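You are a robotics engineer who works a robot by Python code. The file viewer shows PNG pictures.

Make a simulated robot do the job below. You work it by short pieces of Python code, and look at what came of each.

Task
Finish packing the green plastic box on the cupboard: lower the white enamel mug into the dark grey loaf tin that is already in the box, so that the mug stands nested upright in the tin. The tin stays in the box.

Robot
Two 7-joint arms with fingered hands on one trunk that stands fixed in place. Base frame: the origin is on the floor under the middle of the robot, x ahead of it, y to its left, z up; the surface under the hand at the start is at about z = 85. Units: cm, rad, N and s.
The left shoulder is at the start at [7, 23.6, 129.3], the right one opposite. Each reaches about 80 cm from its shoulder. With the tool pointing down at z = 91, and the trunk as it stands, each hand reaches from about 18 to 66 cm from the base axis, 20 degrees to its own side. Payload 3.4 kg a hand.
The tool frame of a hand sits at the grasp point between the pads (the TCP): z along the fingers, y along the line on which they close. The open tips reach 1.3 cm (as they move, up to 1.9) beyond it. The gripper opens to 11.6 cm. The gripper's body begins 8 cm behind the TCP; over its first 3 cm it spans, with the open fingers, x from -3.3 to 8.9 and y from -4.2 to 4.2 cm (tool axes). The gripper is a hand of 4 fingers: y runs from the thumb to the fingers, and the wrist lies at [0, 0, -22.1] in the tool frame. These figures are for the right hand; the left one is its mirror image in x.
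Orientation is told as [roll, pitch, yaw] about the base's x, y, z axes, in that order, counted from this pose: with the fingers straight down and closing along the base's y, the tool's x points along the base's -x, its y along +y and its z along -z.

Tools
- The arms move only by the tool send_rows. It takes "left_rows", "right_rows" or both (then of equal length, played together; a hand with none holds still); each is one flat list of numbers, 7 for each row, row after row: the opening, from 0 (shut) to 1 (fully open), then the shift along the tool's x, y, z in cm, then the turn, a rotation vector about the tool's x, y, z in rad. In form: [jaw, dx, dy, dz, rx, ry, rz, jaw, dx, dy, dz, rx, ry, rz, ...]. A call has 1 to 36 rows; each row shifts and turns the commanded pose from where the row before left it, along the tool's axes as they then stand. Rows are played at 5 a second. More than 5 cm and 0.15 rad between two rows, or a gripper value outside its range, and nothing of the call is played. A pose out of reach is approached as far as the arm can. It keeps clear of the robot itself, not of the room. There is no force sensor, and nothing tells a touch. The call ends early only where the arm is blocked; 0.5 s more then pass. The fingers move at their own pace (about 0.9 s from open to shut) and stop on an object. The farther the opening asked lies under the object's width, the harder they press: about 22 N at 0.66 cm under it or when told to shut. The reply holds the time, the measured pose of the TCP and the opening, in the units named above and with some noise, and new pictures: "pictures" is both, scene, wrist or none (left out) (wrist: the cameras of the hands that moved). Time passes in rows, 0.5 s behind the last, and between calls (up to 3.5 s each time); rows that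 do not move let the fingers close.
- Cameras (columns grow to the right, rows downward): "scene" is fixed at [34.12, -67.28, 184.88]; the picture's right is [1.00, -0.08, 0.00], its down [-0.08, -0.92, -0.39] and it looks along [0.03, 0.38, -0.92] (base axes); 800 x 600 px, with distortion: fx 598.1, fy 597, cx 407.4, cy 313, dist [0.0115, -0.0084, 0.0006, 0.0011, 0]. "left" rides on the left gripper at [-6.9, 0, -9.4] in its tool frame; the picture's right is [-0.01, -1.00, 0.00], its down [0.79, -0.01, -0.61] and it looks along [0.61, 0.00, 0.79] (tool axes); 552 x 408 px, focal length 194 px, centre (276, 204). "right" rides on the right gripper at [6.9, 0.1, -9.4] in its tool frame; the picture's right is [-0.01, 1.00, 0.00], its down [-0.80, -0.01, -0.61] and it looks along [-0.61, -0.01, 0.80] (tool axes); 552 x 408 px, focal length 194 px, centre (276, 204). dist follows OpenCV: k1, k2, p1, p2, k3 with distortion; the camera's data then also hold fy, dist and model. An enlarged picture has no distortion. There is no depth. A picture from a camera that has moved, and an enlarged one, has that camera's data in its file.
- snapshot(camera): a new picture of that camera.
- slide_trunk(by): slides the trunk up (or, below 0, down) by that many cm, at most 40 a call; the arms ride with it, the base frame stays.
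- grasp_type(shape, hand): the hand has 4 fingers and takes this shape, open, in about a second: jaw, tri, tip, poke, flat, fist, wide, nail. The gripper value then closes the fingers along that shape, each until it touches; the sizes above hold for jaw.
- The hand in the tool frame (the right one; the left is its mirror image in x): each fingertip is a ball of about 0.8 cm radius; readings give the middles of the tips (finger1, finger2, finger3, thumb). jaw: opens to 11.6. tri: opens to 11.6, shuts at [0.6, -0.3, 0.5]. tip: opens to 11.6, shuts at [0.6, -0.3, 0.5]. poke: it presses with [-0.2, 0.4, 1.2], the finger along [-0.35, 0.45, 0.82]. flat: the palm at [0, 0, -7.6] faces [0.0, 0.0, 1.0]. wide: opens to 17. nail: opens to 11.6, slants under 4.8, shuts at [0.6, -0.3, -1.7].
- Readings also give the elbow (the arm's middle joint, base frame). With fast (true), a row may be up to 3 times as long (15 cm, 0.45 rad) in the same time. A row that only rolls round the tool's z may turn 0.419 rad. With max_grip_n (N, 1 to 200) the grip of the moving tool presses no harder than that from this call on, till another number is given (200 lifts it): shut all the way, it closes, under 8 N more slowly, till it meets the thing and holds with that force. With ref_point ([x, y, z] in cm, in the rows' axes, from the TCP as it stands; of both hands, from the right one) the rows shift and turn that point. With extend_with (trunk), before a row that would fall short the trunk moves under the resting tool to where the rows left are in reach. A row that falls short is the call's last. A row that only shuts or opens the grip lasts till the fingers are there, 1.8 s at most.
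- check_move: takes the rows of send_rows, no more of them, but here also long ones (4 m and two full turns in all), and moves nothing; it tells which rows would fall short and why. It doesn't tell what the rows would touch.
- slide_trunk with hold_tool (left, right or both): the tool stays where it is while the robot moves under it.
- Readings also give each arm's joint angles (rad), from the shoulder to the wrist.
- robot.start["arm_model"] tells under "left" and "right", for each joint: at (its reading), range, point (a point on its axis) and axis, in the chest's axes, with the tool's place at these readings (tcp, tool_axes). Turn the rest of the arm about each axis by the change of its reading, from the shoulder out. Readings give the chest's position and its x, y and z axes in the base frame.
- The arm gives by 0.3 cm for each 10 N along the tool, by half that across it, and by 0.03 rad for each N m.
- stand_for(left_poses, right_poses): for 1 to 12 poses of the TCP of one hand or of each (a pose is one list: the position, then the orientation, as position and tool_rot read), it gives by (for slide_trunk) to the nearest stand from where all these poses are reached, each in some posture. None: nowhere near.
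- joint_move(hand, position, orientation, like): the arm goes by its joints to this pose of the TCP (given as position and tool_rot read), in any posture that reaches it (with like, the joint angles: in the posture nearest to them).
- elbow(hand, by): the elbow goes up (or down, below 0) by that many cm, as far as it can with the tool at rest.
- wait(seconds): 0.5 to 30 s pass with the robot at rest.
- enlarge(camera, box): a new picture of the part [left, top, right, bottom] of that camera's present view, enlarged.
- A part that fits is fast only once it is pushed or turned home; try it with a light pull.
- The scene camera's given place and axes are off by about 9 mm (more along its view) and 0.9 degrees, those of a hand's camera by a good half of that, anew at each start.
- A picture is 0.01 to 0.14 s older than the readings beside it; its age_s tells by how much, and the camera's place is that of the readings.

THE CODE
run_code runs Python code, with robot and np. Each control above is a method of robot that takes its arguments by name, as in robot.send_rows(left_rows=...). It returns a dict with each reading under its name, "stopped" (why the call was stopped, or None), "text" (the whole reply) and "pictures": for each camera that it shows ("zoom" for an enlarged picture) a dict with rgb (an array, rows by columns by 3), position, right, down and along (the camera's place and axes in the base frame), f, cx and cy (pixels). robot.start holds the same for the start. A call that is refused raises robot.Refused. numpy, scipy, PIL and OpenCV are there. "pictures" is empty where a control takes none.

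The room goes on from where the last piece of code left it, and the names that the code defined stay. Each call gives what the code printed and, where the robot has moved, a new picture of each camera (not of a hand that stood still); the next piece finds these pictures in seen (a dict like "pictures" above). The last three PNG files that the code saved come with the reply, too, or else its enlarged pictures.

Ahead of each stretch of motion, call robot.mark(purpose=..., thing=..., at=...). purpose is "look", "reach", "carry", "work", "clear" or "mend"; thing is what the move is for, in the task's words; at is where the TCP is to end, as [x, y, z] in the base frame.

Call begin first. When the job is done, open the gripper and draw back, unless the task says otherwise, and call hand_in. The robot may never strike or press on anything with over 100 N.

Request:
begin()

```text
The code runs in /workdir/runs/start0.
t: 0.0
left_position: [44.34, -6.27, 122.09]
left_tool_rot: [0.0, 0.002, 0.003]
left_opening: 11.59
left_shape: jaw
left_fingertips: [[-1.99, 6.61, 0.57], [1.85, 6.63, 0.52], [1.91, -6.58, 0.52], [-1.88, -6.61, 0.52]]
left_joint angles: [2.082, 0.024, -1.735, 1.276, -1.04, 1.587, -0.356]
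left_elbow: [31.13, 21.63, 142.37]
right_position: [31.75, -47.37, 122.21]
right_tool_rot: [0.0, 0.0, 0.001]
right_opening: 11.59
right_shape: jaw
right_fingertips: [[1.87, 6.57, 0.57], [-1.91, 6.54, 0.5], [-1.96, -6.63, 0.48], [1.94, -6.54, 0.5]]
right_joint angles: [0.532, 2.251, -0.459, 1.953, -0.974, 1.513, 1.6]
right_elbow: [0.84, -45.63, 144.83]
trunk travel left (down, up): [-80.0, 14.0]
chest position: [0.3, -0.22, 129.32]
chest axes: [[1.0, 0.0004, -0.002], [-0.0004, 1.0, 0.0018], [0.002, -0.0018, 1.0]]
at 0 s; pictures: scene, right, left
```

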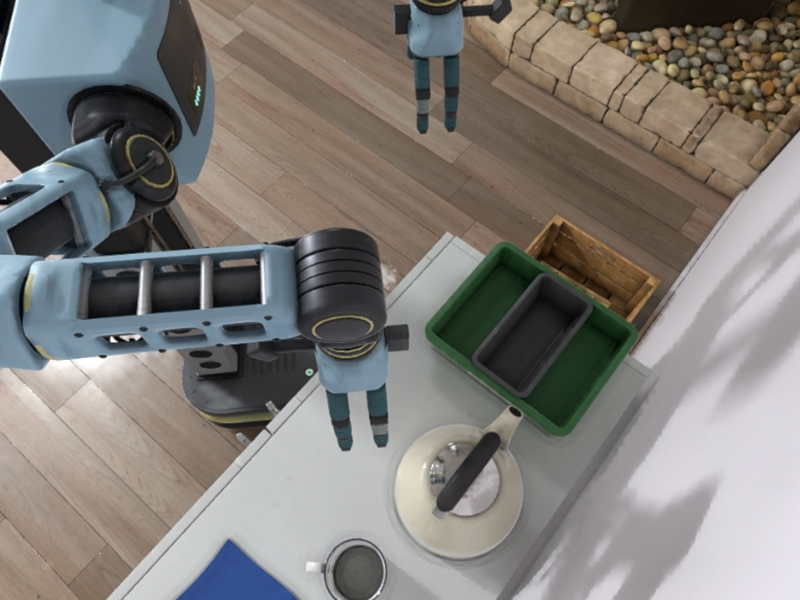

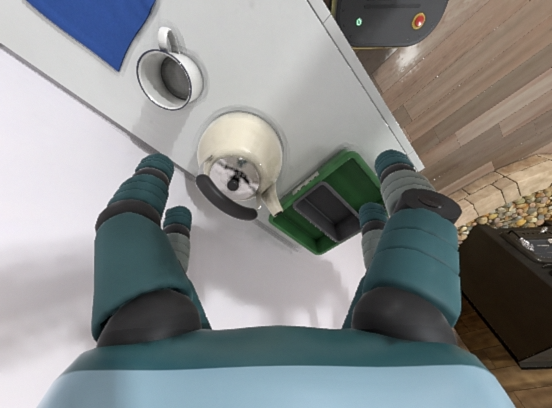

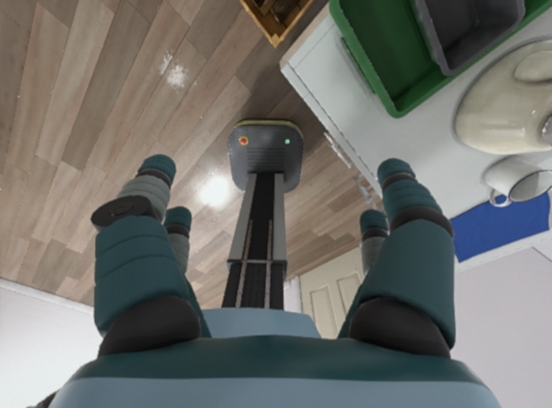

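```python
from PIL import Image
import json
print(robot.start.keys())
for k,v in robot.start['pictures'].items():
    print(k,{a:b for a,b in v.items() if a!='rgb'})
print(robot.start['arm_model'])
Z={}
Z['mug']=robot.enlarge(camera='scene',box=[290,510,410,600])['pictures']['zoom']
Z['box']=robot.enlarge(camera='scene',box=[400,230,680,440])['pictures']['zoom']
Z['rmug']=robot.enlarge(camera='right',box=[110,15,240,120])['pictures']['zoom']
for k,v in Z.items():
    print(k,v['rgb'].shape,{a:b for a,b in v.items() if a!='rgb'})
```

```text
dict_keys(['stopped', 'text', 't', 'left_position', 'left_tool_rot', 'left_opening', 'left_shape', 'left_fingertips', 'left_joint angles', 'left_elbow', 'right_position', 'right_tool_rot', 'right_opening', 'right_shape', 'right_fingertips', 'right_joint angles', 'right_elbow', 'trunk travel left (down, up)', 'chest position', 'chest axes', 'pictures', 'arm_model'])
scene {'position': array([ 34.12, -67.28, 184.88]), 'right': array([ 0.9966, -0.0819,  0.    ]), 'down': array([-0.0756, -0.9197, -0.3854]), 'along': array([ 0.0316,  0.3841, -0.9228]), 'f': 598.1, 'cx': 407.4, 'cy': 313.0, 'fy': 597.0, 'dist': array([ 0.0115, -0.0084,  0.0006,  0.0011,  0.    ]), 'model': 'radial', 'age_s': 0.042}
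right {'position': array([ 24.66, -47.38, 131.61]), 'right': array([ 7.1e-03,  1.0e+00, -6.0e-04]), 'down': array([ 0.7955, -0.0054,  0.6059]), 'along': array([ 0.6059, -0.0048, -0.7955]), 'f': 193.7, 'cx': 276.0, 'cy': 204.0, 'age_s': 0.023}
left {'position': array([ 51.21,  -6.36, 131.51]), 'right': array([ 0.0086, -0.9999, -0.0015]), 'down': array([-0.7938, -0.0078,  0.6082]), 'along': array([-0.6081, -0.004 , -0.7938]), 'f': 193.7, 'cx': 276.0, 'cy': 204.0, 'age_s': 0.042}
{'left': {'at': [2.08218, 0.02391, -1.73521, 1.27584, -1.03952, 1.5865, -0.3564], 'range': [[-1.15192, 2.96706], [-0.40143, 2.56563], [-2.56563, 2.56563], [0.03491, 2.51327], [-2.86234, 2.86234], [-2.00713, 2.00713], [-3.00197, 3.00197]], 'point': [[6.74, 17.15, -0.01], [6.74, 23.84, -0.02], [13.89, 24.04, 4.01], [30.85, 21.69, 13.04], [36.55, 13.48, 14.68], [43.77, -5.85, 15.07], [43.78, -5.86, 9.57]], 'axis': [[0.0, -1.0, 0.0018], [-0.4912, 0.0016, 0.8711], [-0.8708, -0.0248, -0.491], [0.4811, 0.1621, -0.8615], [-0.3497, 0.9367, -0.019], [0.9368, 0.3498, 0.001], [-0.0021, 0.0028, 1.0]], 'slides': [False, False, False, False, False, False, False], 'tcp': [43.81, -5.91, -7.07], 'tool_axes': [[-1.0, -0.001, -0.0021], [-0.001, 1.0, -0.0028], [0.0021, -0.0028, -1.0]]}, 'right': {'at': [0.53145, 2.25147, -0.45937, 1.95267, -0.97424, 1.51303, 1.60082], 'range': [[-1.15192, 2.96706], [-0.40143, 2.56563], [-2.56563, 2.56563], [0.03491, 2.51327], [-2.86234, 2.86234], [-2.00713, 2.00713], [-3.00197, 3.00197]], 'point': [[6.74, -16.69, 0.05], [6.74, -23.38, 0.06], [4.12, -29.75, 4.52], [0.71, -45.4, 15.38], [10.56, -47.47, 16.47], [31.16, -46.84, 15.35], [31.18, -46.85, 9.85]], 'axis': [[0.0, -1.0, 0.0018], [-0.861, -0.0009, -0.5085], [-0.32, -0.7762, 0.5432], [0.0275, 0.5656, 0.8243], [0.9981, 0.0307, -0.0543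], [-0.0309, 0.9995, -0.0033], [0.0035, -0.0032, -1.0]], 'slides': [False, False, False, False, False, False, False], 'tcp': [31.23, -46.91, -6.79], 'tool_axes': [[-1.0, -0.0008, -0.0035], [-0.0008, 1.0, -0.0032], [0.0035, -0.0032, -1.0]]}}
mug (602, 800, 3) {'position': array([ 34.12, -67.28, 184.88]), 'right': array([ 0.9966, -0.0819,  0.    ]), 'down': array([-0.0756, -0.9197, -0.3854]), 'along': array([ 0.0316,  0.3841, -0.9228]), 'f': 3993.1, 'cx': 783.2, 'cy': -1314.0, 'age_s': 0.042}
box (602, 800, 3) {'position': array([ 34.12, -67.28, 184.88]), 'right': array([ 0.9966, -0.0819,  0.    ]), 'down': array([-0.0756, -0.9197, -0.3854]), 'along': array([ 0.0316,  0.3841, -0.9228]), 'f': 1711.0, 'cx': 21.9, 'cy': 237.7, 'age_s': 0.042}
rmug (408, 552, 3) {'position': array([ 24.66, -47.38, 131.61]), 'right': array([ 7.1e-03,  1.0e+00, -6.0e-04]), 'down': array([ 0.7955, -0.0054,  0.6059]), 'along': array([ 0.6059, -0.0048, -0.7955]), 'f': 752.6, 'cx': 668.5, 'cy': 734.4, 'age_s': 0.023}
at 0 s; pictures: 002_zoom.png, 003_zoom.png, 004_zoom.png
```

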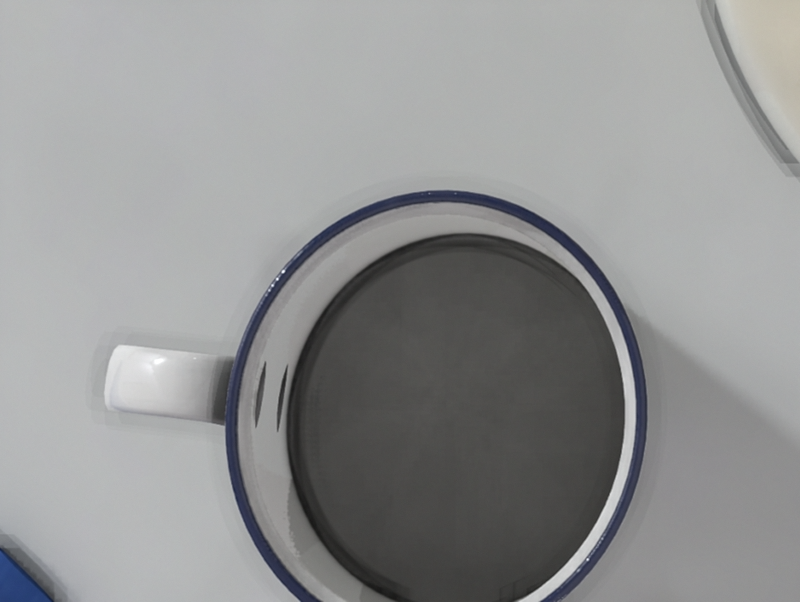

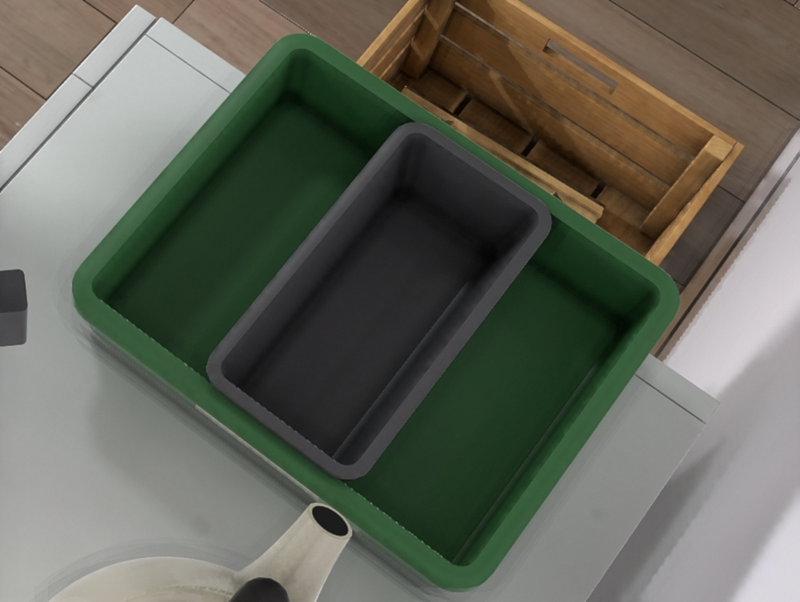

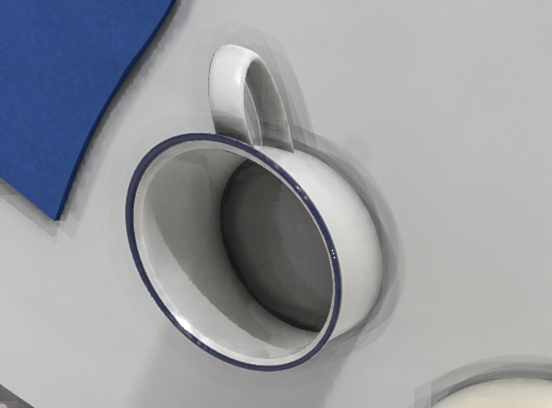

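```python
Z['rbox']=robot.enlarge(camera='right',box=[260,140,410,260])['pictures']['zoom']
Z['lbox']=robot.enlarge(camera='left',box=[320,0,552,130])['pictures']['zoom']
Z['lmug']=robot.enlarge(camera='left',box=[460,140,552,220])['pictures']['zoom']
for k in ['rbox','lbox','lmug']:
    v=Z[k];print(k,v['rgb'].shape,{a:b for a,b in v.items() if a!='rgb'})
```

```text
rbox (408, 552, 3) {'position': array([ 24.66, -47.38, 131.61]), 'right': array([ 7.1e-03,  1.0e+00, -6.0e-04]), 'down': array([ 0.7955, -0.0054,  0.6059]), 'along': array([ 0.6059, -0.0048, -0.7955]), 'f': 658.6, 'cx': 75.4, 'cy': 217.6, 'age_s': 0.023}
lbox (408, 552, 3) {'position': array([ 51.21,  -6.36, 131.51]), 'right': array([ 0.0086, -0.9999, -0.0015]), 'down': array([-0.7938, -0.0078,  0.6082]), 'along': array([-0.6081, -0.004 , -0.7938]), 'f': 460.9, 'cx': -104.7, 'cy': 485.4, 'age_s': 0.042}
lmug (408, 552, 3) {'position': array([ 51.21,  -6.36, 131.51]), 'right': array([ 0.0086, -0.9999, -0.0015]), 'down': array([-0.7938, -0.0078,  0.6082]), 'along': array([-0.6081, -0.004 , -0.7938]), 'f': 987.8, 'cx': -855.6, 'cy': 326.4, 'age_s': 0.042}
at 0 s; pictures: 005_zoom.png, 006_zoom.png, 007_zoom.png
```

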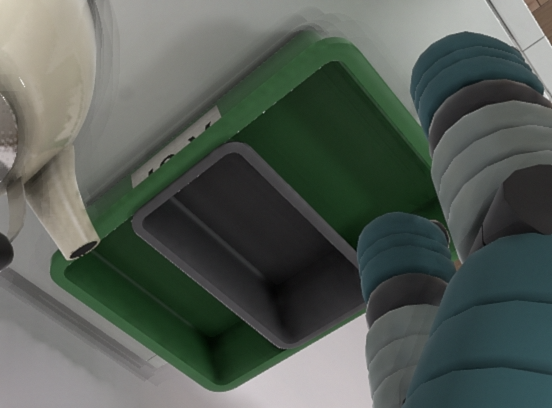

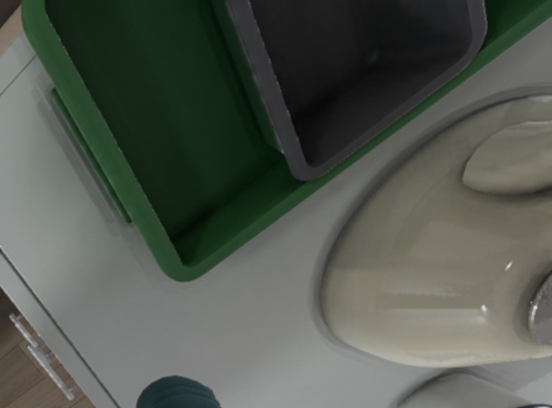

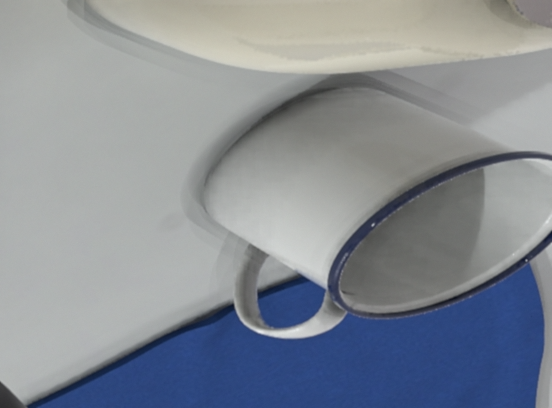

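```python
import cv2
from scipy.optimize import least_squares
from scipy.spatial.transform import Rotation as R
def ray(c,u,v):
    if 'dist' in c:
        K=np.array([[c['f'],0,c['cx']],[0,c['fy'],c['cy']],[0,0,1]])
        x,y=cv2.undistortPoints(np.array([[[u,v]]],float),K,np.array(c['dist']))[0,0]
    else:
        x,y=(u-c['cx'])/c['f'],(v-c['cy'])/c['f']
    d=c['along']+x*c['right']+y*c['down']
    return np.array(c['position']),d/np.linalg.norm(d)
def atz(c,u,v,z):
    o,d=ray(c,u,v);return o+d*(z-o[2])/d[2]
def proj(c,P):
    P=np.atleast_2d(P)-c['position']
    x=P@c['right']/(P@c['along']);y=P@c['down']/(P@c['along'])
    if 'dist' in c:
        k1,k2,p1,p2,k3=c['dist'];r2=x*x+y*y;s=1+k1*r2+k2*r2*r2
        x,y=x*s+2*p1*x*y+p2*(r2+2*x*x),y*s+p1*(r2+2*y*y)+2*p2*x*y
    return np.c_[c['cx']+c['f']*x,c['cy']+c.get('fy',c['f'])*y]
def tri(*obs):
    A=np.zeros((3,3));b=np.zeros(3);rs=[]
    for c,u,v in obs:
        o,d=ray(c,u,v);M=np.eye(3)-np.outer(d,d);A+=M;b+=M@o;rs.append((o,M))
    p=np.linalg.solve(A,b)
    return p.round(2),[round(float(np.linalg.norm(M@(p-o))),2) for o,M in rs]
rim={'mug':[(440,195),(231,420),(641,410),(300,255),(570,247),(620,320),(618,515),(560,592),(250,530),(300,592),(255,322),(370,208),(510,209)],
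'rmug':[(200,137),(130,205),(250,156),(300,193),(337,270),(328,335),(270,368),(200,345),(150,285),(160,147)],
'lmug':[(333,285),(365,316),(400,313),(470,295),(530,258),(520,155),(450,175),(390,210),(350,250)]}
for k,pts in rim.items():
    for z in [92,93,94,95]:
        P=np.array([atz(Z[k],u,v,z) for u,v in pts])
        f=least_squares(lambda p:np.hypot(P[:,0]-p[0],P[:,1]-p[1])-p[2],[*P[:,:2].mean(0),4])
        print(k,z,f.x.round(2),np.abs(f.fun).max().round(2))
print('tin corners outer')
print('near-left', tri((Z['box'],207,372),(Z['rbox'],238,142),(Z['lbox'],303,180)))
print('near-right', tri((Z['box'],352,479),(Z['rbox'],132,222),(Z['lbox'],485,42)))
print('far-right', tri((Z['box'],551,217),(Z['rbox'],287,348)))
print('box', tri((Z['box'],73,297),(Z['rbox'],341,38),(Z['lbox'],182,281)))
print('box', tri((Z['box'],466,591),(Z['rbox'],51,266)))
print('box', tri((Z['box'],680,291),(Z['rbox'],221,392)))
S=robot.start['pictures']
print('table corner',tri((S['scene'],448,233),(S['left'],280,66),(S['right'],423,168)))
print('cloth corner',tri((S['scene'],229,539),(S['left'],448,219)))
print('spout',tri((Z['box'],330,520),(Z['rbox'],84,249)))
```

```text
mug 92 [ 26.61 -67.88   4.38] 0.05
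mug 93 [ 26.69 -67.87   4.33] 0.05
mug 94 [ 26.78 -67.86   4.29] 0.05
mug 95 [ 26.86 -67.86   4.24] 0.05
rmug 92 [ 28.14 -66.78   4.38] 0.15
rmug 93 [ 28.05 -66.29   4.27] 0.15
rmug 94 [ 27.96 -65.8    4.16] 0.14
rmug 95 [ 27.87 -65.31   4.05] 0.14
lmug 92 [ 26.68 -68.21   4.53] 0.17
lmug 93 [ 27.3  -66.64   4.42] 0.16
lmug 94 [ 27.92 -65.08   4.3 ] 0.16
lmug 95 [ 28.54 -63.51   4.19] 0.15
tin corners outer
near-left (array([ 48.26, -36.59,  90.78]), [1.17, 0.86, 0.44])
near-right (array([ 55.52, -43.75,  91.03]), [1.06, 0.64, 0.57])
far-right (array([ 68.21, -29.84,  93.06]), [0.42, 0.42])
box (array([ 40.98, -30.89,  89.87]), [1.22, 0.97, 0.42])
box (array([ 60.16, -50.35,  90.98]), [0.77, 0.77])
box (array([ 75.06, -34.64,  92.3 ]), [0.53, 0.53])
table corner (array([48.62, -7.46, 82.65]), [1.81, 0.96, 0.96])
cloth corner (array([  7.97, -62.21,  84.56]), [1.54, 1.54])
spout (array([ 51.64, -47.67,  99.06]), [0.69, 0.69])
at 0 s; pictures: none, as the robot has not moved
```

```python
R0=np.diag([-1.,1,-1])
def Rt(rpy): return R.from_euler('xyz',rpy).as_matrix()@R0
st=robot.start
tips={}
for h in ['left','right']:
    tips[h]=np.array(st[h+'_position'])+np.array(st[h+'_fingertips'])@Rt(st[h+'_tool_rot']).T
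    print(h,tips[h].round(2),proj(S['scene'],tips[h]).round(1))
Z['rt']=robot.enlarge(camera='scene',box=[300,370,433,470])['pictures']['zoom']
Z['lt']=robot.enlarge(camera='scene',box=[370,50,503,150])['pictures']['zoom']
for k,h in [('rt','right'),('lt','left')]:
    im=Z[k]['rgb'].copy()
    for p,P in zip(proj(Z[k],tips[h]),tips[h]):
        r=0.8*Z[k]['f']/np.linalg.norm(P-Z[k]['position'])
        cv2.circle(im,(int(p[0]),int(p[1])),int(r),(255,0,0),1)
        print(k,p.round(1),r)
    Image.fromarray(im).save(k+'.png')
```

```text
left [[ 46.31   0.35 121.52]
 [ 42.47   0.35 121.57]
 [ 42.45 -12.86 121.57]
 [ 46.24 -12.87 121.57]] [[454.2  40.3]
 [427.2  41.6]
 [436.4 115.7]
 [464.7 114. ]]
right [[ 29.87 -40.8  121.64]
 [ 33.65 -40.83 121.71]
 [ 33.72 -54.   121.73]
 [ 29.82 -53.91 121.71]] [[351.4 316. ]
 [384.4 313.5]
 [393.4 427.6]
 [356.5 429.8]]
rt [ 309.2 -325.5] 41.899077863188175
rt [ 507.6 -340.7] 42.02418629906864
rt [561.3 346.5] 44.59864350167475
rt [339.9 360. ] 44.47504953062803
lt [506.  -57.7] 30.776594920631933
lt [344.  -49.9] 30.927451201107893
lt [399.5 395. ] 34.28788989346244
lt [569.8 384.7] 34.10324403877651
at 0 s; pictures: rt.png, lt.png
```

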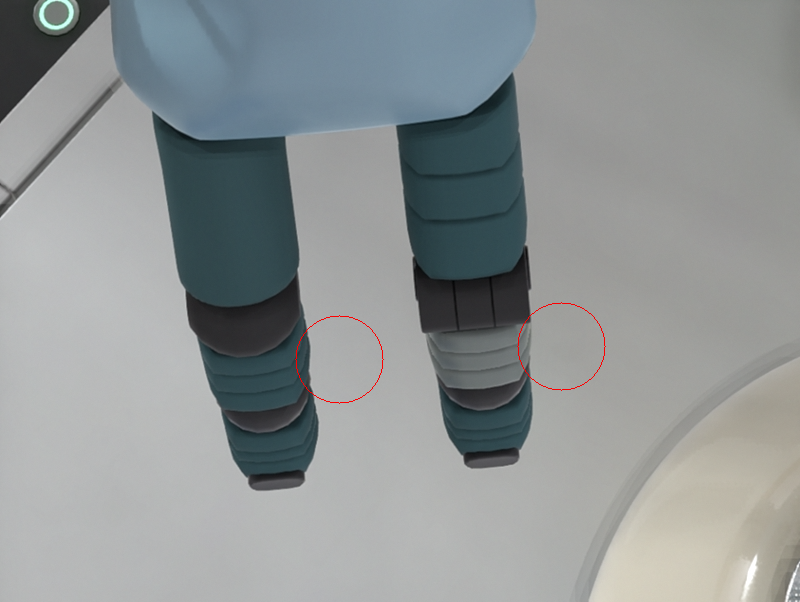

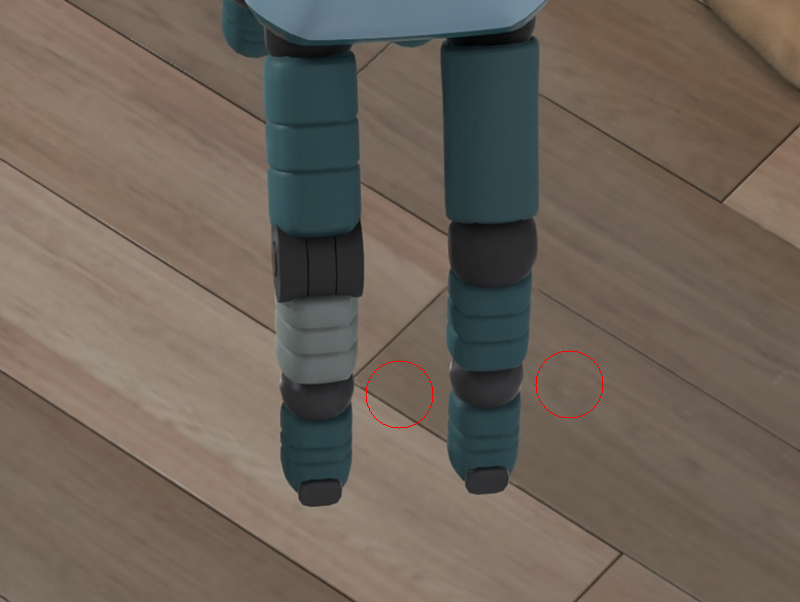

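```python
Z['tin']=robot.enlarge(camera='scene',box=[445,265,621,397])['pictures']['zoom']
Z['sbase']=robot.enlarge(camera='scene',box=[220,340,353,440])['pictures']['zoom']
Z['scorner']=robot.enlarge(camera='scene',box=[400,210,533,310])['pictures']['zoom']
```

```text
at 0 s; pictures: 010_zoom.png, 011_zoom.png, 012_zoom.png
```

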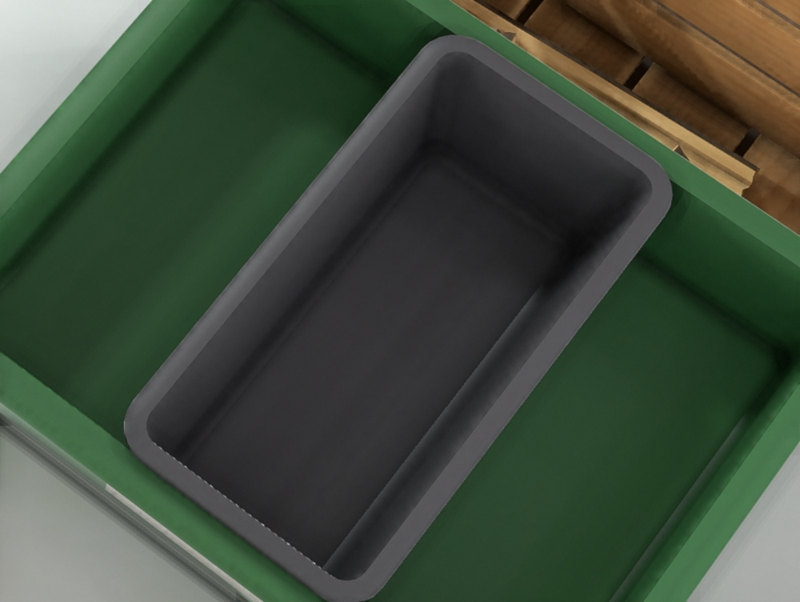

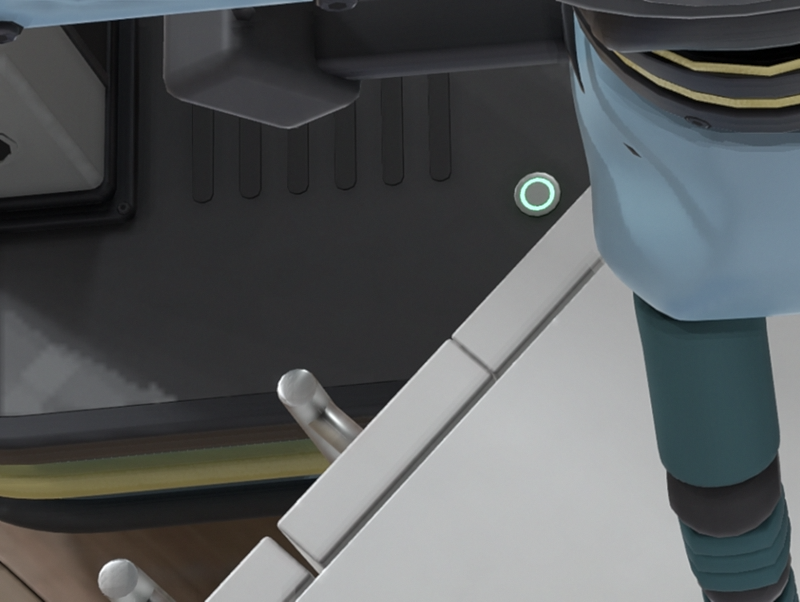

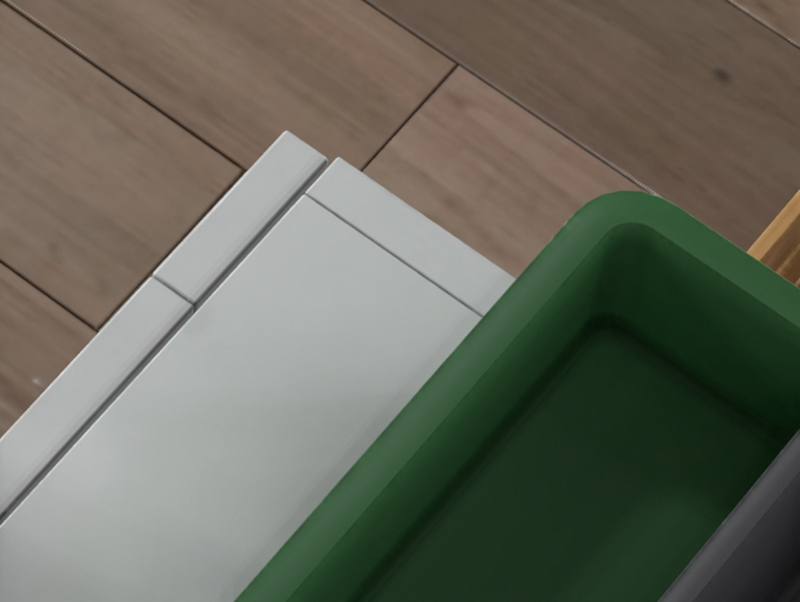

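```python
Z['rtin']=robot.enlarge(camera='right',box=[282,176,378,247])['pictures']['zoom']
Z['rbase']=robot.enlarge(camera='right',box=[310,0,440,96])['pictures']['zoom']
Z['rtips']=robot.enlarge(camera='right',box=[350,135,470,235])['pictures']['zoom']
```

```text
at 0 s; pictures: 013_zoom.png, 014_zoom.png, 015_zoom.png
```

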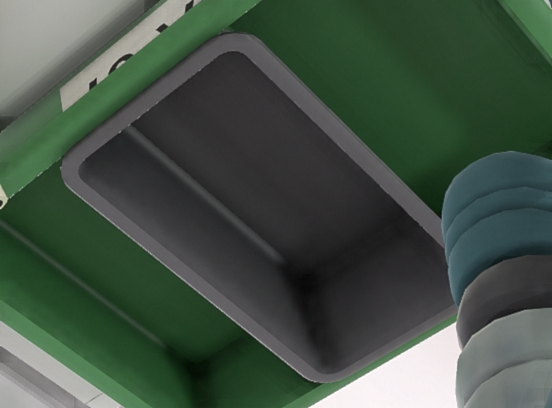

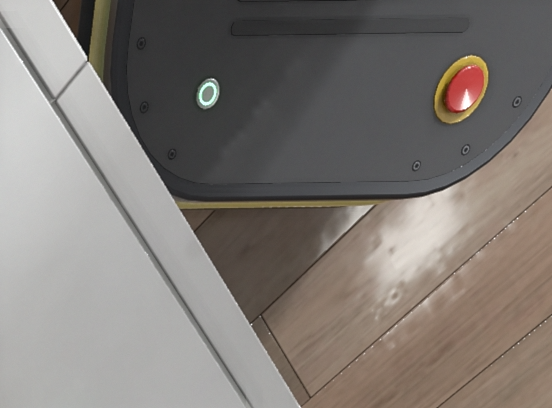

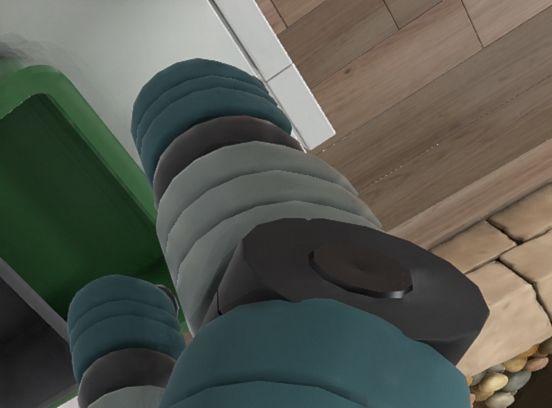

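```python
Z['ltin']=robot.enlarge(camera='left',box=[405,0,535,96])['pictures']['zoom']
Z['lbase']=robot.enlarge(camera='left',box=[220,45,370,160])['pictures']['zoom']
Z['rtips2']=robot.enlarge(camera='right',box=[100,135,220,235])['pictures']['zoom']
```

```text
at 0 s; pictures: 016_zoom.png, 017_zoom.png, 018_zoom.png
```

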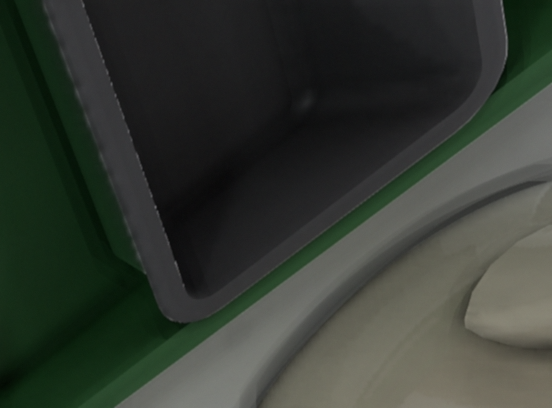

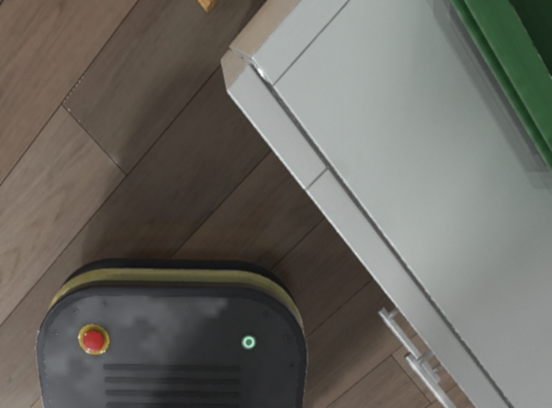

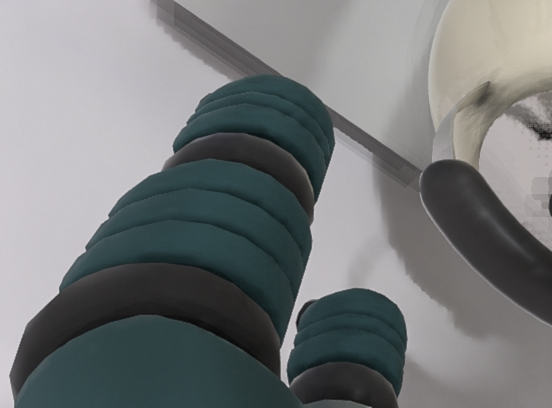

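```python
camof={'mug':'s','box':'s','rt':'s','lt':'s','tin':'s','sbase':'s','scorner':'s','rmug':'r','rbox':'r','rtin':'r','rbase':'r','rtips':'r','rtips2':'r','lbox':'l','lmug':'l','ltin':'l','lbase':'l','S':'s','L':'l','Rr':'r'}
Z['S']=S['scene'];Z['L']=S['left'];Z['Rr']=S['right']
def corr(c,p):
    c=dict(c);B=np.c_[c['right'],c['down'],c['along']]
    B2=B@R.from_rotvec(p[3:]).as_matrix()
    c['position']=np.array(c['position'])+B@p[:3]
    c['right'],c['down'],c['along']=B2.T
    return c
LM={'led':[('sbase',538,193),('rbase',208,93),('lbase',249,342)],
'red':[('rbase',461,89),('lbase',94,339)],
'dc':[('scorner',287,131),('rtips',335,135),('lbase',227,92)],
'so':[('scorner',153,276),('rtips',292,64),('lbase',306,190)],
'si':[('scorner',193,304),('rtips',266,82),('lbase',327,168)],
'so2':[('sbase',451,338),('rbase',87,61)],
'si2':[('sbase',494,375),('rbase',54,101)],
'sp':[('scorner',305,194),('lbase',273,87)],
'spout':[('box',330,520),('rbox',84,249)],
}
top=['dc','so','si','so2','si2','sp']
TE={'tin':{'oL':[(135,404),(272,231),(420,55)],'oF':[(490,46),(570,101),(655,160)],'oR':[(665,213),(530,391),(385,585)],'oN':[(138,456),(235,526),(330,596)],
'iL':[(153,412),(290,243),(440,63)],'iF':[(472,56),(560,117),(642,174)],'iR':[(647,203),(510,386),(368,570)],'iN':[(157,446),(245,511),(325,569)]},
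'rtin':{'oN':[(70,150),(140,94),(210,40)],'iN':[(85,160),(150,109),(218,56)],'oL':[(262,42),(350,128),(440,217)],'iL':[(250,58),(340,148),(440,249)],'oR':[(70,188),(180,276),(300,375)],'iR':[(85,183),(200,273),(315,367)],'oF':[(345,377),(400,349),(452,321)],'iF':[(340,370),(400,336),(450,307)]},
'ltin':{'oL':[(100,165),(160,308)],'iL':[(85,10),(135,150),(183,285)],'oN':[(210,315),(340,220),(475,115)],'iN':[(215,294),(340,200),(465,100)],'oR':[(503,10)],'iR':[(474,10)]}}
tipobs=[('rt',273,440,tips['right'][3]),('rt',488,420,tips['right'][2]),('lt',317,460,tips['left'][2]),('lt',484,450,tips['left'][3])]
names=list(LM)
def unpack(x):
    return {'s':x[0:6],'r':x[6:12],'l':x[12:18]},x[18:22],x[22:29],x[29],x[30:].reshape(-1,3)
def tin_res(c,key,u,v,T):
    P=atz(c,u,v,T[2]);a=np.array([np.cos(T[3]),np.sin(T[3])]);b=np.array([-a[1],a[0]])
    d=P[:2]-T[:2];w=T[6] if key[0]=='o' else 0
    return {'L':d@b-T[5]-w,'R':-d@b-T[5]-w,'F':d@a-T[4]-w,'N':-d@a-T[4]-w}[key[1]]
def res(x,verbose=False):
    cp,M,T,zt,L=unpack(x);C={k:corr(Z[k],cp[camof[k]]) for k in camof};r=[]
    r+=list(cp['s']/np.array([.45,.45,.7,.012,.012,.012]))
    for k in 'rl': r+=list(cp[k]/np.array([.3,.3,.35,.007,.007,.007]))
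    for n,P in zip(names,L):
        for k,u,v in LM[n]:
            e=proj(C[k],P)[0]-[u,v];r+=list(e/2.)
            if verbose:print(n,k,e.round(1),P.round(2))
        if n in top:r.append((P[2]-zt)/.1)
    r.append((zt-85)/.5)
    for k,u,v,P in tipobs:
        e=proj(C[k],P)[0]-[u,v];r+=[e[0]/5,e[1]/15]
        if verbose:print('tip',e.round(1))
    for k,pts in rim.items():
        e=[np.hypot(*(atz(C[k],u,v,M[2])[:2]-M[:2]))-M[3] for u,v in pts];r+=list(np.array(e)/.12)
        if verbose:print(k,np.round(e,2))
    for k,E in TE.items():
        for key,pts in E.items():
            e=[tin_res(C[k],key,u,v,T) for u,v in pts];r+=list(np.array(e)/.15)
            if verbose:print(k,key,np.round(e,2))
    return np.array(r)
x0=np.r_[np.zeros(18),[27.5,-66.5,93,4.3],[58,-33,92,0.87,9,4.6,.8],85,np.concatenate([tri(*[(Z[k],u,v) for k,u,v in LM[n]])[0] for n in names])]
f=least_squares(res,x0,loss='soft_l1')
res(f.x,True);cp,M,T,zt,L=unpack(f.x)
sd=np.sqrt(np.diag(np.linalg.inv(f.jac.T@f.jac)))
print(cp,'\nmug',M,sd[18:22],'\ntin',T,sd[22:29],'\nzt',zt,sd[29])
```

```text
led sbase [ 0.1 -0.1] [ 14.02 -12.9   23.99]
led rbase [-0.1 -0.3] [ 14.02 -12.9   23.99]
led lbase [ 0.2 -0.3] [ 14.02 -12.9   23.99]
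red rbase [ 0.1 -0.1] [13.98 11.56 23.68]
red lbase [ 0.2 -0.2] [13.98 11.56 23.68]
dc scorner [-0.  -0.2] [49.26 -7.3  84.71]
dc rtips [ 0.5 -0.5] [49.26 -7.3  84.71]
dc lbase [ 0.7 -0.5] [49.26 -7.3  84.71]
so scorner [ 0.4 -0.2] [ 44.37 -12.21  84.7 ]
so rtips [0.1 0.2] [ 44.37 -12.21  84.7 ]
so lbase [0.3 0.8] [ 44.37 -12.21  84.7 ]
si scorner [0.7 0.1] [ 45.53 -13.34  84.7 ]
si rtips [0.5 0. ] [ 45.53 -13.34  84.7 ]
si lbase [0.2 1.2] [ 45.53 -13.34  84.7 ]
so2 sbase [-0.1 -0.2] [ 19.1  -37.48  84.71]
so2 rbase [-0.2  0. ] [ 19.1  -37.48  84.71]
si2 sbase [ 0.2 -0.1] [ 20.3  -38.68  84.71]
si2 rbase [-0.2 -0.3] [ 20.3  -38.68  84.71]
sp scorner [-0.2  0.9] [49.52 -9.75 84.75]
sp lbase [-1.4 -0.5] [49.52 -9.75 84.75]
spout box [-0.1  0.3] [ 53.34 -46.88  98.2 ]
spout rbox [0.4 0.2] [ 53.34 -46.88  98.2 ]
tip [-3.9 -5.2]
tip [ 4.8 -1.8]
tip [-0.3 -1. ]
tip [ 2.2 -1.8]
mug [ 0.02 -0.03 -0.    0.02 -0.02 -0.05 -0.01 -0.02  0.04 -0.03 -0.03  0.04
 -0.01]
rmug [-0.01  0.01 -0.2  -0.03  0.01 -0.01 -0.05  0.04 -0.05  0.04]
lmug [ 0.09  0.04 -0.16  0.1   0.07  0.03  0.04  0.04 -0.01]
tin oL [-0.15  0.   -0.09]
tin oF [-0.   -0.01 -0.05]
tin oR [-0.06 -0.05  0.03]
tin oN [-0.03 -0.13 -0.19]
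tin iL [-0.03  0.01 -0.07]
tin iF [ 0.   -0.02 -0.05]
tin iR [0.   0.09 0.06]
tin iN [ 0.03 -0.01 -0.07]
rtin oN [0.05 0.11 0.09]
rtin iN [-0.06 -0.01  0.02]
rtin oL [0.06 0.11 0.13]
rtin iL [ 0.03 -0.03 -0.15]
rtin oR [-0.04 -0.06  0.05]
rtin iR [ 0.08 -0.08 -0.07]
rtin oF [-0.17  0.07  0.19]
rtin iF [-0.02  0.03  0.03]
ltin oL [0.23 0.08]
ltin iL [-0.03 -0.03 -0.01]
ltin oN [-0.08  0.04 -0.06]
ltin iN [0.1  0.16 0.01]
ltin oR [-0.02]
ltin iR [0.09]
{'s': array([ 0.22623511, -0.11082768,  0.30180937,  0.01614319,  0.01713722,
        0.0094457 ]), 'r': array([ 1.14398921e-01,  4.31655049e-01, -2.19222586e-01, -3.48221126e-04,
        5.20615798e-04,  5.09531476e-03]), 'l': array([ 0.02890741, -0.14810822, -0.11514666,  0.00532875,  0.0016449 ,
       -0.00637066])} 
mug [ 28.21525624 -66.1912391   93.03429175   4.32351898] [0.18326825 0.25673375 0.41393054 0.03662365] 
tin [ 60.2405702  -32.09373644  91.46601607   0.78682991  10.20618859
   4.70128853   0.81024342] [0.21053143 0.22101778 0.35237552 0.00498152 0.07506263 0.04513132
 0.04521381] 
zt 84.71447204393621 0.38943099424488425
at 0 s; pictures: none, as the robot has not moved
```

```python
C={k:corr(Z[k],cp[camof[k]]) for k in camof}
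a=np.array([np.cos(T[3]),np.sin(T[3])]);b=np.array([-a[1],a[0]])
def tl(P): d=P[:2]-T[:2];return np.round([d@a,d@b,P[2]],2)
print('tin floor edges')
for z in [85.2]:
    for u,v in [(190,462),(300,312),(410,165),(330,565),(430,428),(540,290),(470,165),(550,222)]: print(tl(atz(C['tin'],u,v,z)))
    for u,v in [(130,130),(280,260)]: print('r',tl(atz(C['rtin'],u,v,z)))
print('mug body silhouettes')
def axdist(c,u,v):
    o,d=ray(c,u,v);t=-((o[:2]-M[:2])@d[:2])/(d[:2]@d[:2]);P=o+t*d;return round(np.hypot(*(P[:2]-M[:2])),2),round(P[2],2)
for u,v in [(215,222),(270,253),(320,282),(400,97),(450,121),(500,147)]: print('l',axdist(C['lmug'],u,v))
for u,v in [(260,147),(300,152),(345,330),(365,312)]: print('r',axdist(C['rmug'],u,v))
print('mug inner floor')
P=np.array([atz(C['mug'],u,v,85.1) for u,v in [(288,430),(460,234),(624,410),(340,290),(580,280),(330,545),(580,555)]])
print(least_squares(lambda p:np.hypot(P[:,0]-p[0],P[:,1]-p[1])-p[2],[*P[:,:2].mean(0),4]).x)
print('handle')
for z in [90,91,92]:
    for u,v in [(112,346),(106,408),(230,357),(224,424)]:
        p=atz(C['mug'],u,v,z)[:2]-M[:2];print(z,p.round(2),np.hypot(*p).round(2),np.degrees(np.arctan2(p[1],p[0])).round(1))
print('kettle handle',tri((C['S'],470,470),(C['Rr'],222,205)), tri((C['S'],492,438),(C['Rr'],253,213)),tri((C['S'],444,505),(C['Rr'],201,181)))
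for k in ['rmug','lmug','mug']:
    im=cv2.resize(Z[k]['rgb'],None,fx=1.5,fy=1.5)
    th=np.linspace(0,2*np.pi,80)
    for z,r,col in [(M[2],M[3],(255,0,0)),(zt,4.2,(0,255,0))]:
        for p in proj(C[k],np.c_[M[0]+r*np.cos(th),M[1]+r*np.sin(th),z+0*th])*1.5: cv2.circle(im,(int(p[0]),int(p[1])),1,col,-1)
    Image.fromarray(im).save('o_'+k+'.png')
```

```text
tin floor edges
[-7.75  3.1  85.2 ]
[3.00e-02 3.43e+00 8.52e+01]
[ 8.08  3.71 85.2 ]
[-7.67 -3.42 85.2 ]
[-0.7  -3.25 85.2 ]
[ 6.86 -3.36 85.2 ]
[ 9.63  1.84 85.2 ]
[ 9.58 -2.04 85.2 ]
r [-5.98 -3.75 85.2 ]
r [ 7.07 -3.75 85.2 ]
mug body silhouettes
l (np.float64(4.09), np.float64(85.31))
l (np.float64(4.01), np.float64(88.5))
l (np.float64(3.97), np.float64(91.17))
l (np.float64(4.19), np.float64(86.31))
l (np.float64(4.07), np.float64(88.74))
l (np.float64(3.9), np.float64(91.05))
r (np.float64(4.06), np.float64(87.81))
r (np.float64(3.91), np.float64(83.04))
r (np.float64(4.03), np.float64(86.45))
r (np.float64(3.71), np.float64(82.28))
mug inner floor
[ 28.21593174 -66.20337228   3.90736434]
handle
90 [-7.15  2.11] 7.45 163.6
90 [-7.31  0.87] 7.37 173.2
90 [-4.59  1.63] 4.88 160.4
90 [-4.78  0.31] 4.79 176.3
91 [-7.01  2.08] 7.31 163.5
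91 [-7.17  0.85] 7.22 173.2
91 [-4.48  1.61] 4.76 160.3
91 [-4.66  0.29] 4.67 176.4
92 [-6.87  2.04] 7.16 163.4
92 [-7.03  0.84] 7.08 173.2
92 [-4.37  1.58] 4.64 160.1
92 [-4.55  0.28] 4.56 176.5
kettle handle (array([ 44.24, -56.04, 107.  ]), [0.24, 0.24]) (array([ 48.23, -51.65, 104.21]), [0.12, 0.12]) (array([ 40.77, -59.53, 104.8 ]), [0.03, 0.03])
at 0 s; pictures: o_rmug.png, o_lmug.png, o_mug.png
```

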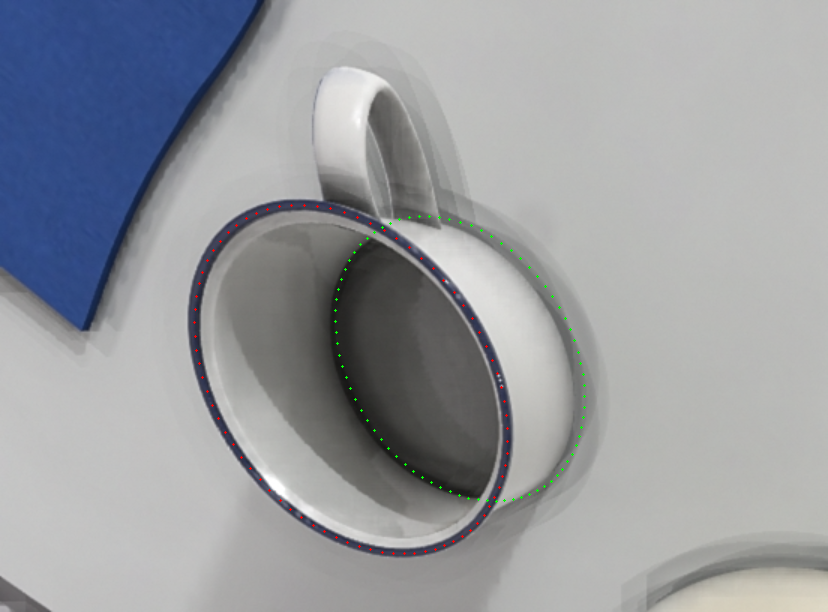

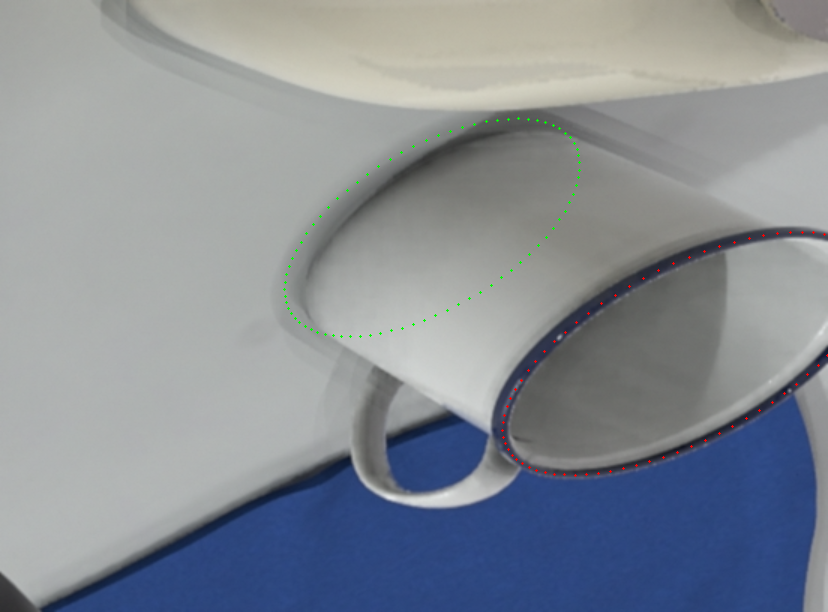

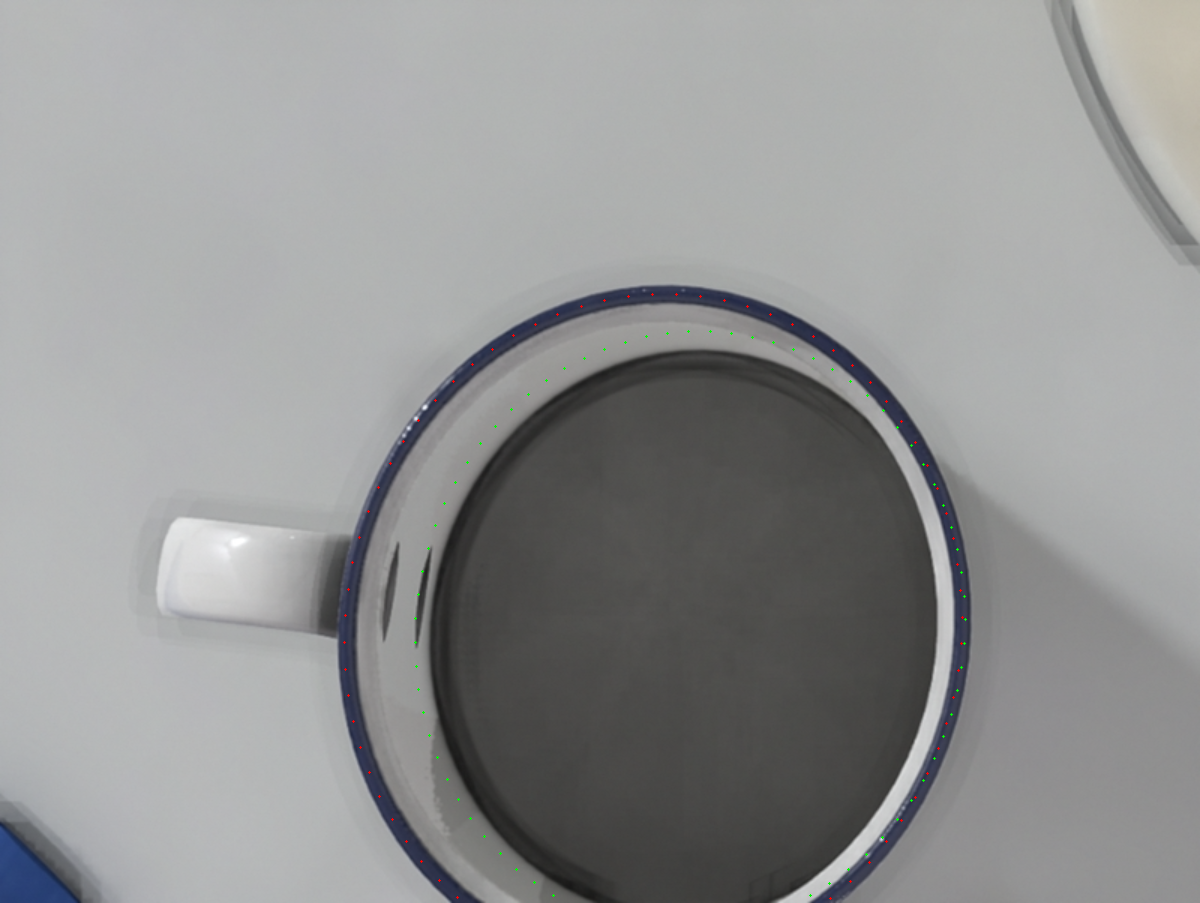

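```python
from scipy.interpolate import CubicSpline, PchipInterpolator
def rows_from(p0,R0_,poses):
    out=[];p=np.array(p0,float);Rc=R0_
    for jaw,q,Rq in poses:
        out+=[float(jaw),*map(float,Rc.T@(np.array(q)-p)),*map(float,R.from_matrix(Rc.T@Rq).as_rotvec())]
        p=np.array(q,float);Rc=Rq
    return out
def path(way,n,jaw,ease=True):
    # way: rows of x,y,z,yaw
    W=np.array(way,float);s=np.r_[0,np.cumsum(np.linalg.norm(np.diff(W[:,:3],axis=0),axis=1))]
    sp=PchipInterpolator(s/s[-1],W);t=np.arange(1,n+1)/n
    if ease: t=0.35*t+0.65*(3*t**2-2*t**3)
    J=np.interp(t,[0,1],jaw if hasattr(jaw,'__len__') else [jaw,jaw])
    return [(j,w[:3],Rt([0,0,w[3]])) for j,w in zip(J,sp(t))]
print('back edge',[tl(atz(C['S'],u,v,84.7)) for u,v in [(650,370),(497,598)]])
print('kettle body',[atz(C['S'],u,v,88).round(1) for u,v in [(394,490),(523,490),(459,424),(459,559)]])
yg=np.radians(168.4-180);yp=T[3]
p0=np.array(st['right_position']);Rc0=Rt(st['right_tool_rot'])
pl=T[:2]+1.0*a
W=[[28.2,-66.2,101,yg],[28.2,-66.2,93.2,yg],[28.2,-66.2,104,yg],[33,-52,113,0.1],[45,-38,113,0.5],[*pl,107,yp],[*pl,93.6,yp],[*pl,110,yp]]
print(robot.check_move(right_rows=rows_from(p0,Rc0,[(1,w[:3],Rt([0,0,w[3]])) for w in W]))['text'])
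print(robot.stand_for(right_poses=[[*map(float,w[:3]),0,0,float(w[3])] for w in W])['text'])
```

```text
back edge [array([ 10.19, -19.34,  84.7 ]), array([-36.23, -19.78,  84.7 ])]
kettle body [array([ 34.6, -55. ,  88. ]), array([ 54.7, -56.9,  88. ]), array([ 46.1, -45.6,  88. ]), array([ 43.4, -65.8,  88. ])]
every row is in reach
right fingertips at the last pose, as now bent (base frame): [[54.8, -27.9, 109.6], [57.5, -25.2, 109.6], [66.8, -34.6, 109.6], [64.1, -37.3, 109.6]]
by: None
at 0 s; pictures: scene
```

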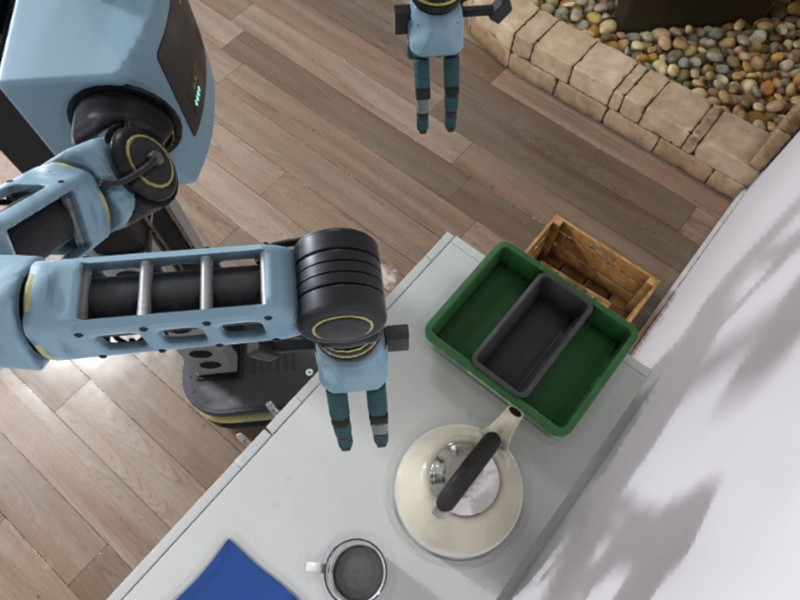

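```python
for w in W:
    print(np.round(w,2),robot.stand_for(right_poses=[[*map(float,w[:3]),0,0,float(w[3])]])['text'])
for ex in [2,4,6]:
    q=pl+ex*np.array([1,-0.15])
    W2=W[:5]+[[*q,107,yp],[*q,93.0,yp]]
    print(ex,robot.check_move(right_rows=rows_from(p0,Rc0,[(1,w[:3],Rt([0,0,w[3]])) for w in W2]))['text'])
```

```text
[ 28.2 -66.2 101.   -0.2] by: 0.0
[ 28.2 -66.2  93.2  -0.2] by: -10.0
[ 28.2 -66.2 104.   -0.2] by: 0.0
[ 3.30e+01 -5.20e+01  1.13e+02  1.00e-01] by: 0.0
[ 45.  -38.  113.    0.5] by: 0.0
[ 60.95 -31.39 107.     0.79] by: 0.0
[ 60.95 -31.39  93.6    0.79] by: -10.0
[ 60.95 -31.39 110.     0.79] by: 0.0
2 every row is in reach
right fingertips at the last pose, as now bent (base frame): [[56.8, -28.2, 92.6], [59.5, -25.5, 92.6], [68.8, -34.9, 92.6], [66.1, -37.6, 92.6]]
4 right hand would fall short: row 6, 7 (row 6: the arm is stretched; short by 0.4 cm and 0.0 rad; no clear posture reaches the last pose from here; it does with the tool turned by [-0.367, -0.367, 0.0] rad about the base axes; with extend_with the robot looks for a place from which the rows are in reach)
right fingertips at the last pose, as now bent (base frame): [[58.8, -28.5, 92.6], [61.5, -25.8, 92.6], [70.8, -35.2, 92.6], [68.1, -37.9, 92.6]]
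6 right hand would fall short: row 6, 7 (row 6: the arm is stretched; short by 2.7 cm and 0.035 rad; no clear posture reaches the last pose from here; it does with the tool turned by [0.0, -0.524, 0.0] rad about the base axes; with extend_with the robot looks for a place from which the rows are in reach)
right fingertips at the last pose, as now bent (base frame): [[60.8, -28.8, 92.6], [63.5, -26.2, 92.6], [72.8, -35.5, 92.6], [70.1, -38.2, 92.6]]
at 0 s; pictures: scene
```

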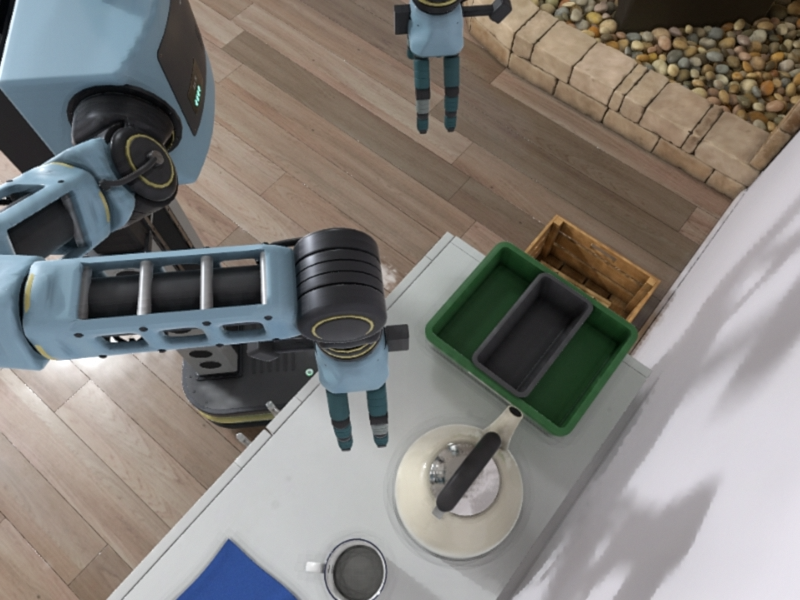

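```python
cmd={'p':p0.copy(),'R':Rc0.copy()}
def go(poses,**kw):
    r=robot.send_rows(right_rows=rows_from(cmd['p'],cmd['R'],poses),**kw)
    cmd['p']=np.array(poses[-1][1],float);cmd['R']=poses[-1][2]
    print(r['text']);print('cmd',cmd['p'].round(2),'err',(np.array(r['right_position'])-cmd['p']).round(2))
    return r
robot.mark(purpose='reach',thing='white enamel mug',at=[28.2,-66.2,93.2])
r1=go(path([[*p0,0],[29.3,-60,115,yg*0.65],[28.3,-65.6,106,yg],[28.2,-66.2,100,yg]],10,1.0),pictures='both')
Z['r1']=robot.enlarge(camera='right',box=[190,70,362,197])['pictures']['zoom']
```

```text
t: 3.4
left_position: [44.31, -6.31, 122.09]
left_tool_rot: [0.001, 0.003, 0.003]
left_opening: 11.59
left_shape: jaw
left_fingertips: [[-1.99, 6.61, 0.57], [1.85, 6.63, 0.52], [1.91, -6.58, 0.52], [-1.88, -6.61, 0.52]]
left_joint angles: [2.082, 0.024, -1.735, 1.276, -1.038, 1.588, -0.356]
left_elbow: [31.01, 21.29, 142.39]
right_position: [27.98, -66.13, 100.31]
right_tool_rot: [-0.001, -0.002, -0.201]
right_opening: 11.59
right_shape: jaw
right_fingertips: [[1.87, 6.57, 0.57], [-1.91, 6.54, 0.5], [-1.96, -6.63, 0.48], [1.94, -6.54, 0.5]]
right_joint angles: [0.463, 1.909, -1.068, 1.421, -1.136, 1.072, 1.264]
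right_elbow: [5.24, -50.16, 136.1]
right joints allow a turn about the tool's z of: [1.745, -4.189]
trunk travel left (down, up): [-80.0, 14.0]
chest position: [0.26, -0.32, 129.34]
chest axes: [[1.0, 0.0, -0.002], [0.0, 1.0, 0.0022], [0.002, -0.0022, 1.0]]
cmd [ 28.2 -66.2 100. ] err [-0.22  0.07  0.31]
at 3 s; pictures: scene, right, 035_zoom.png
```

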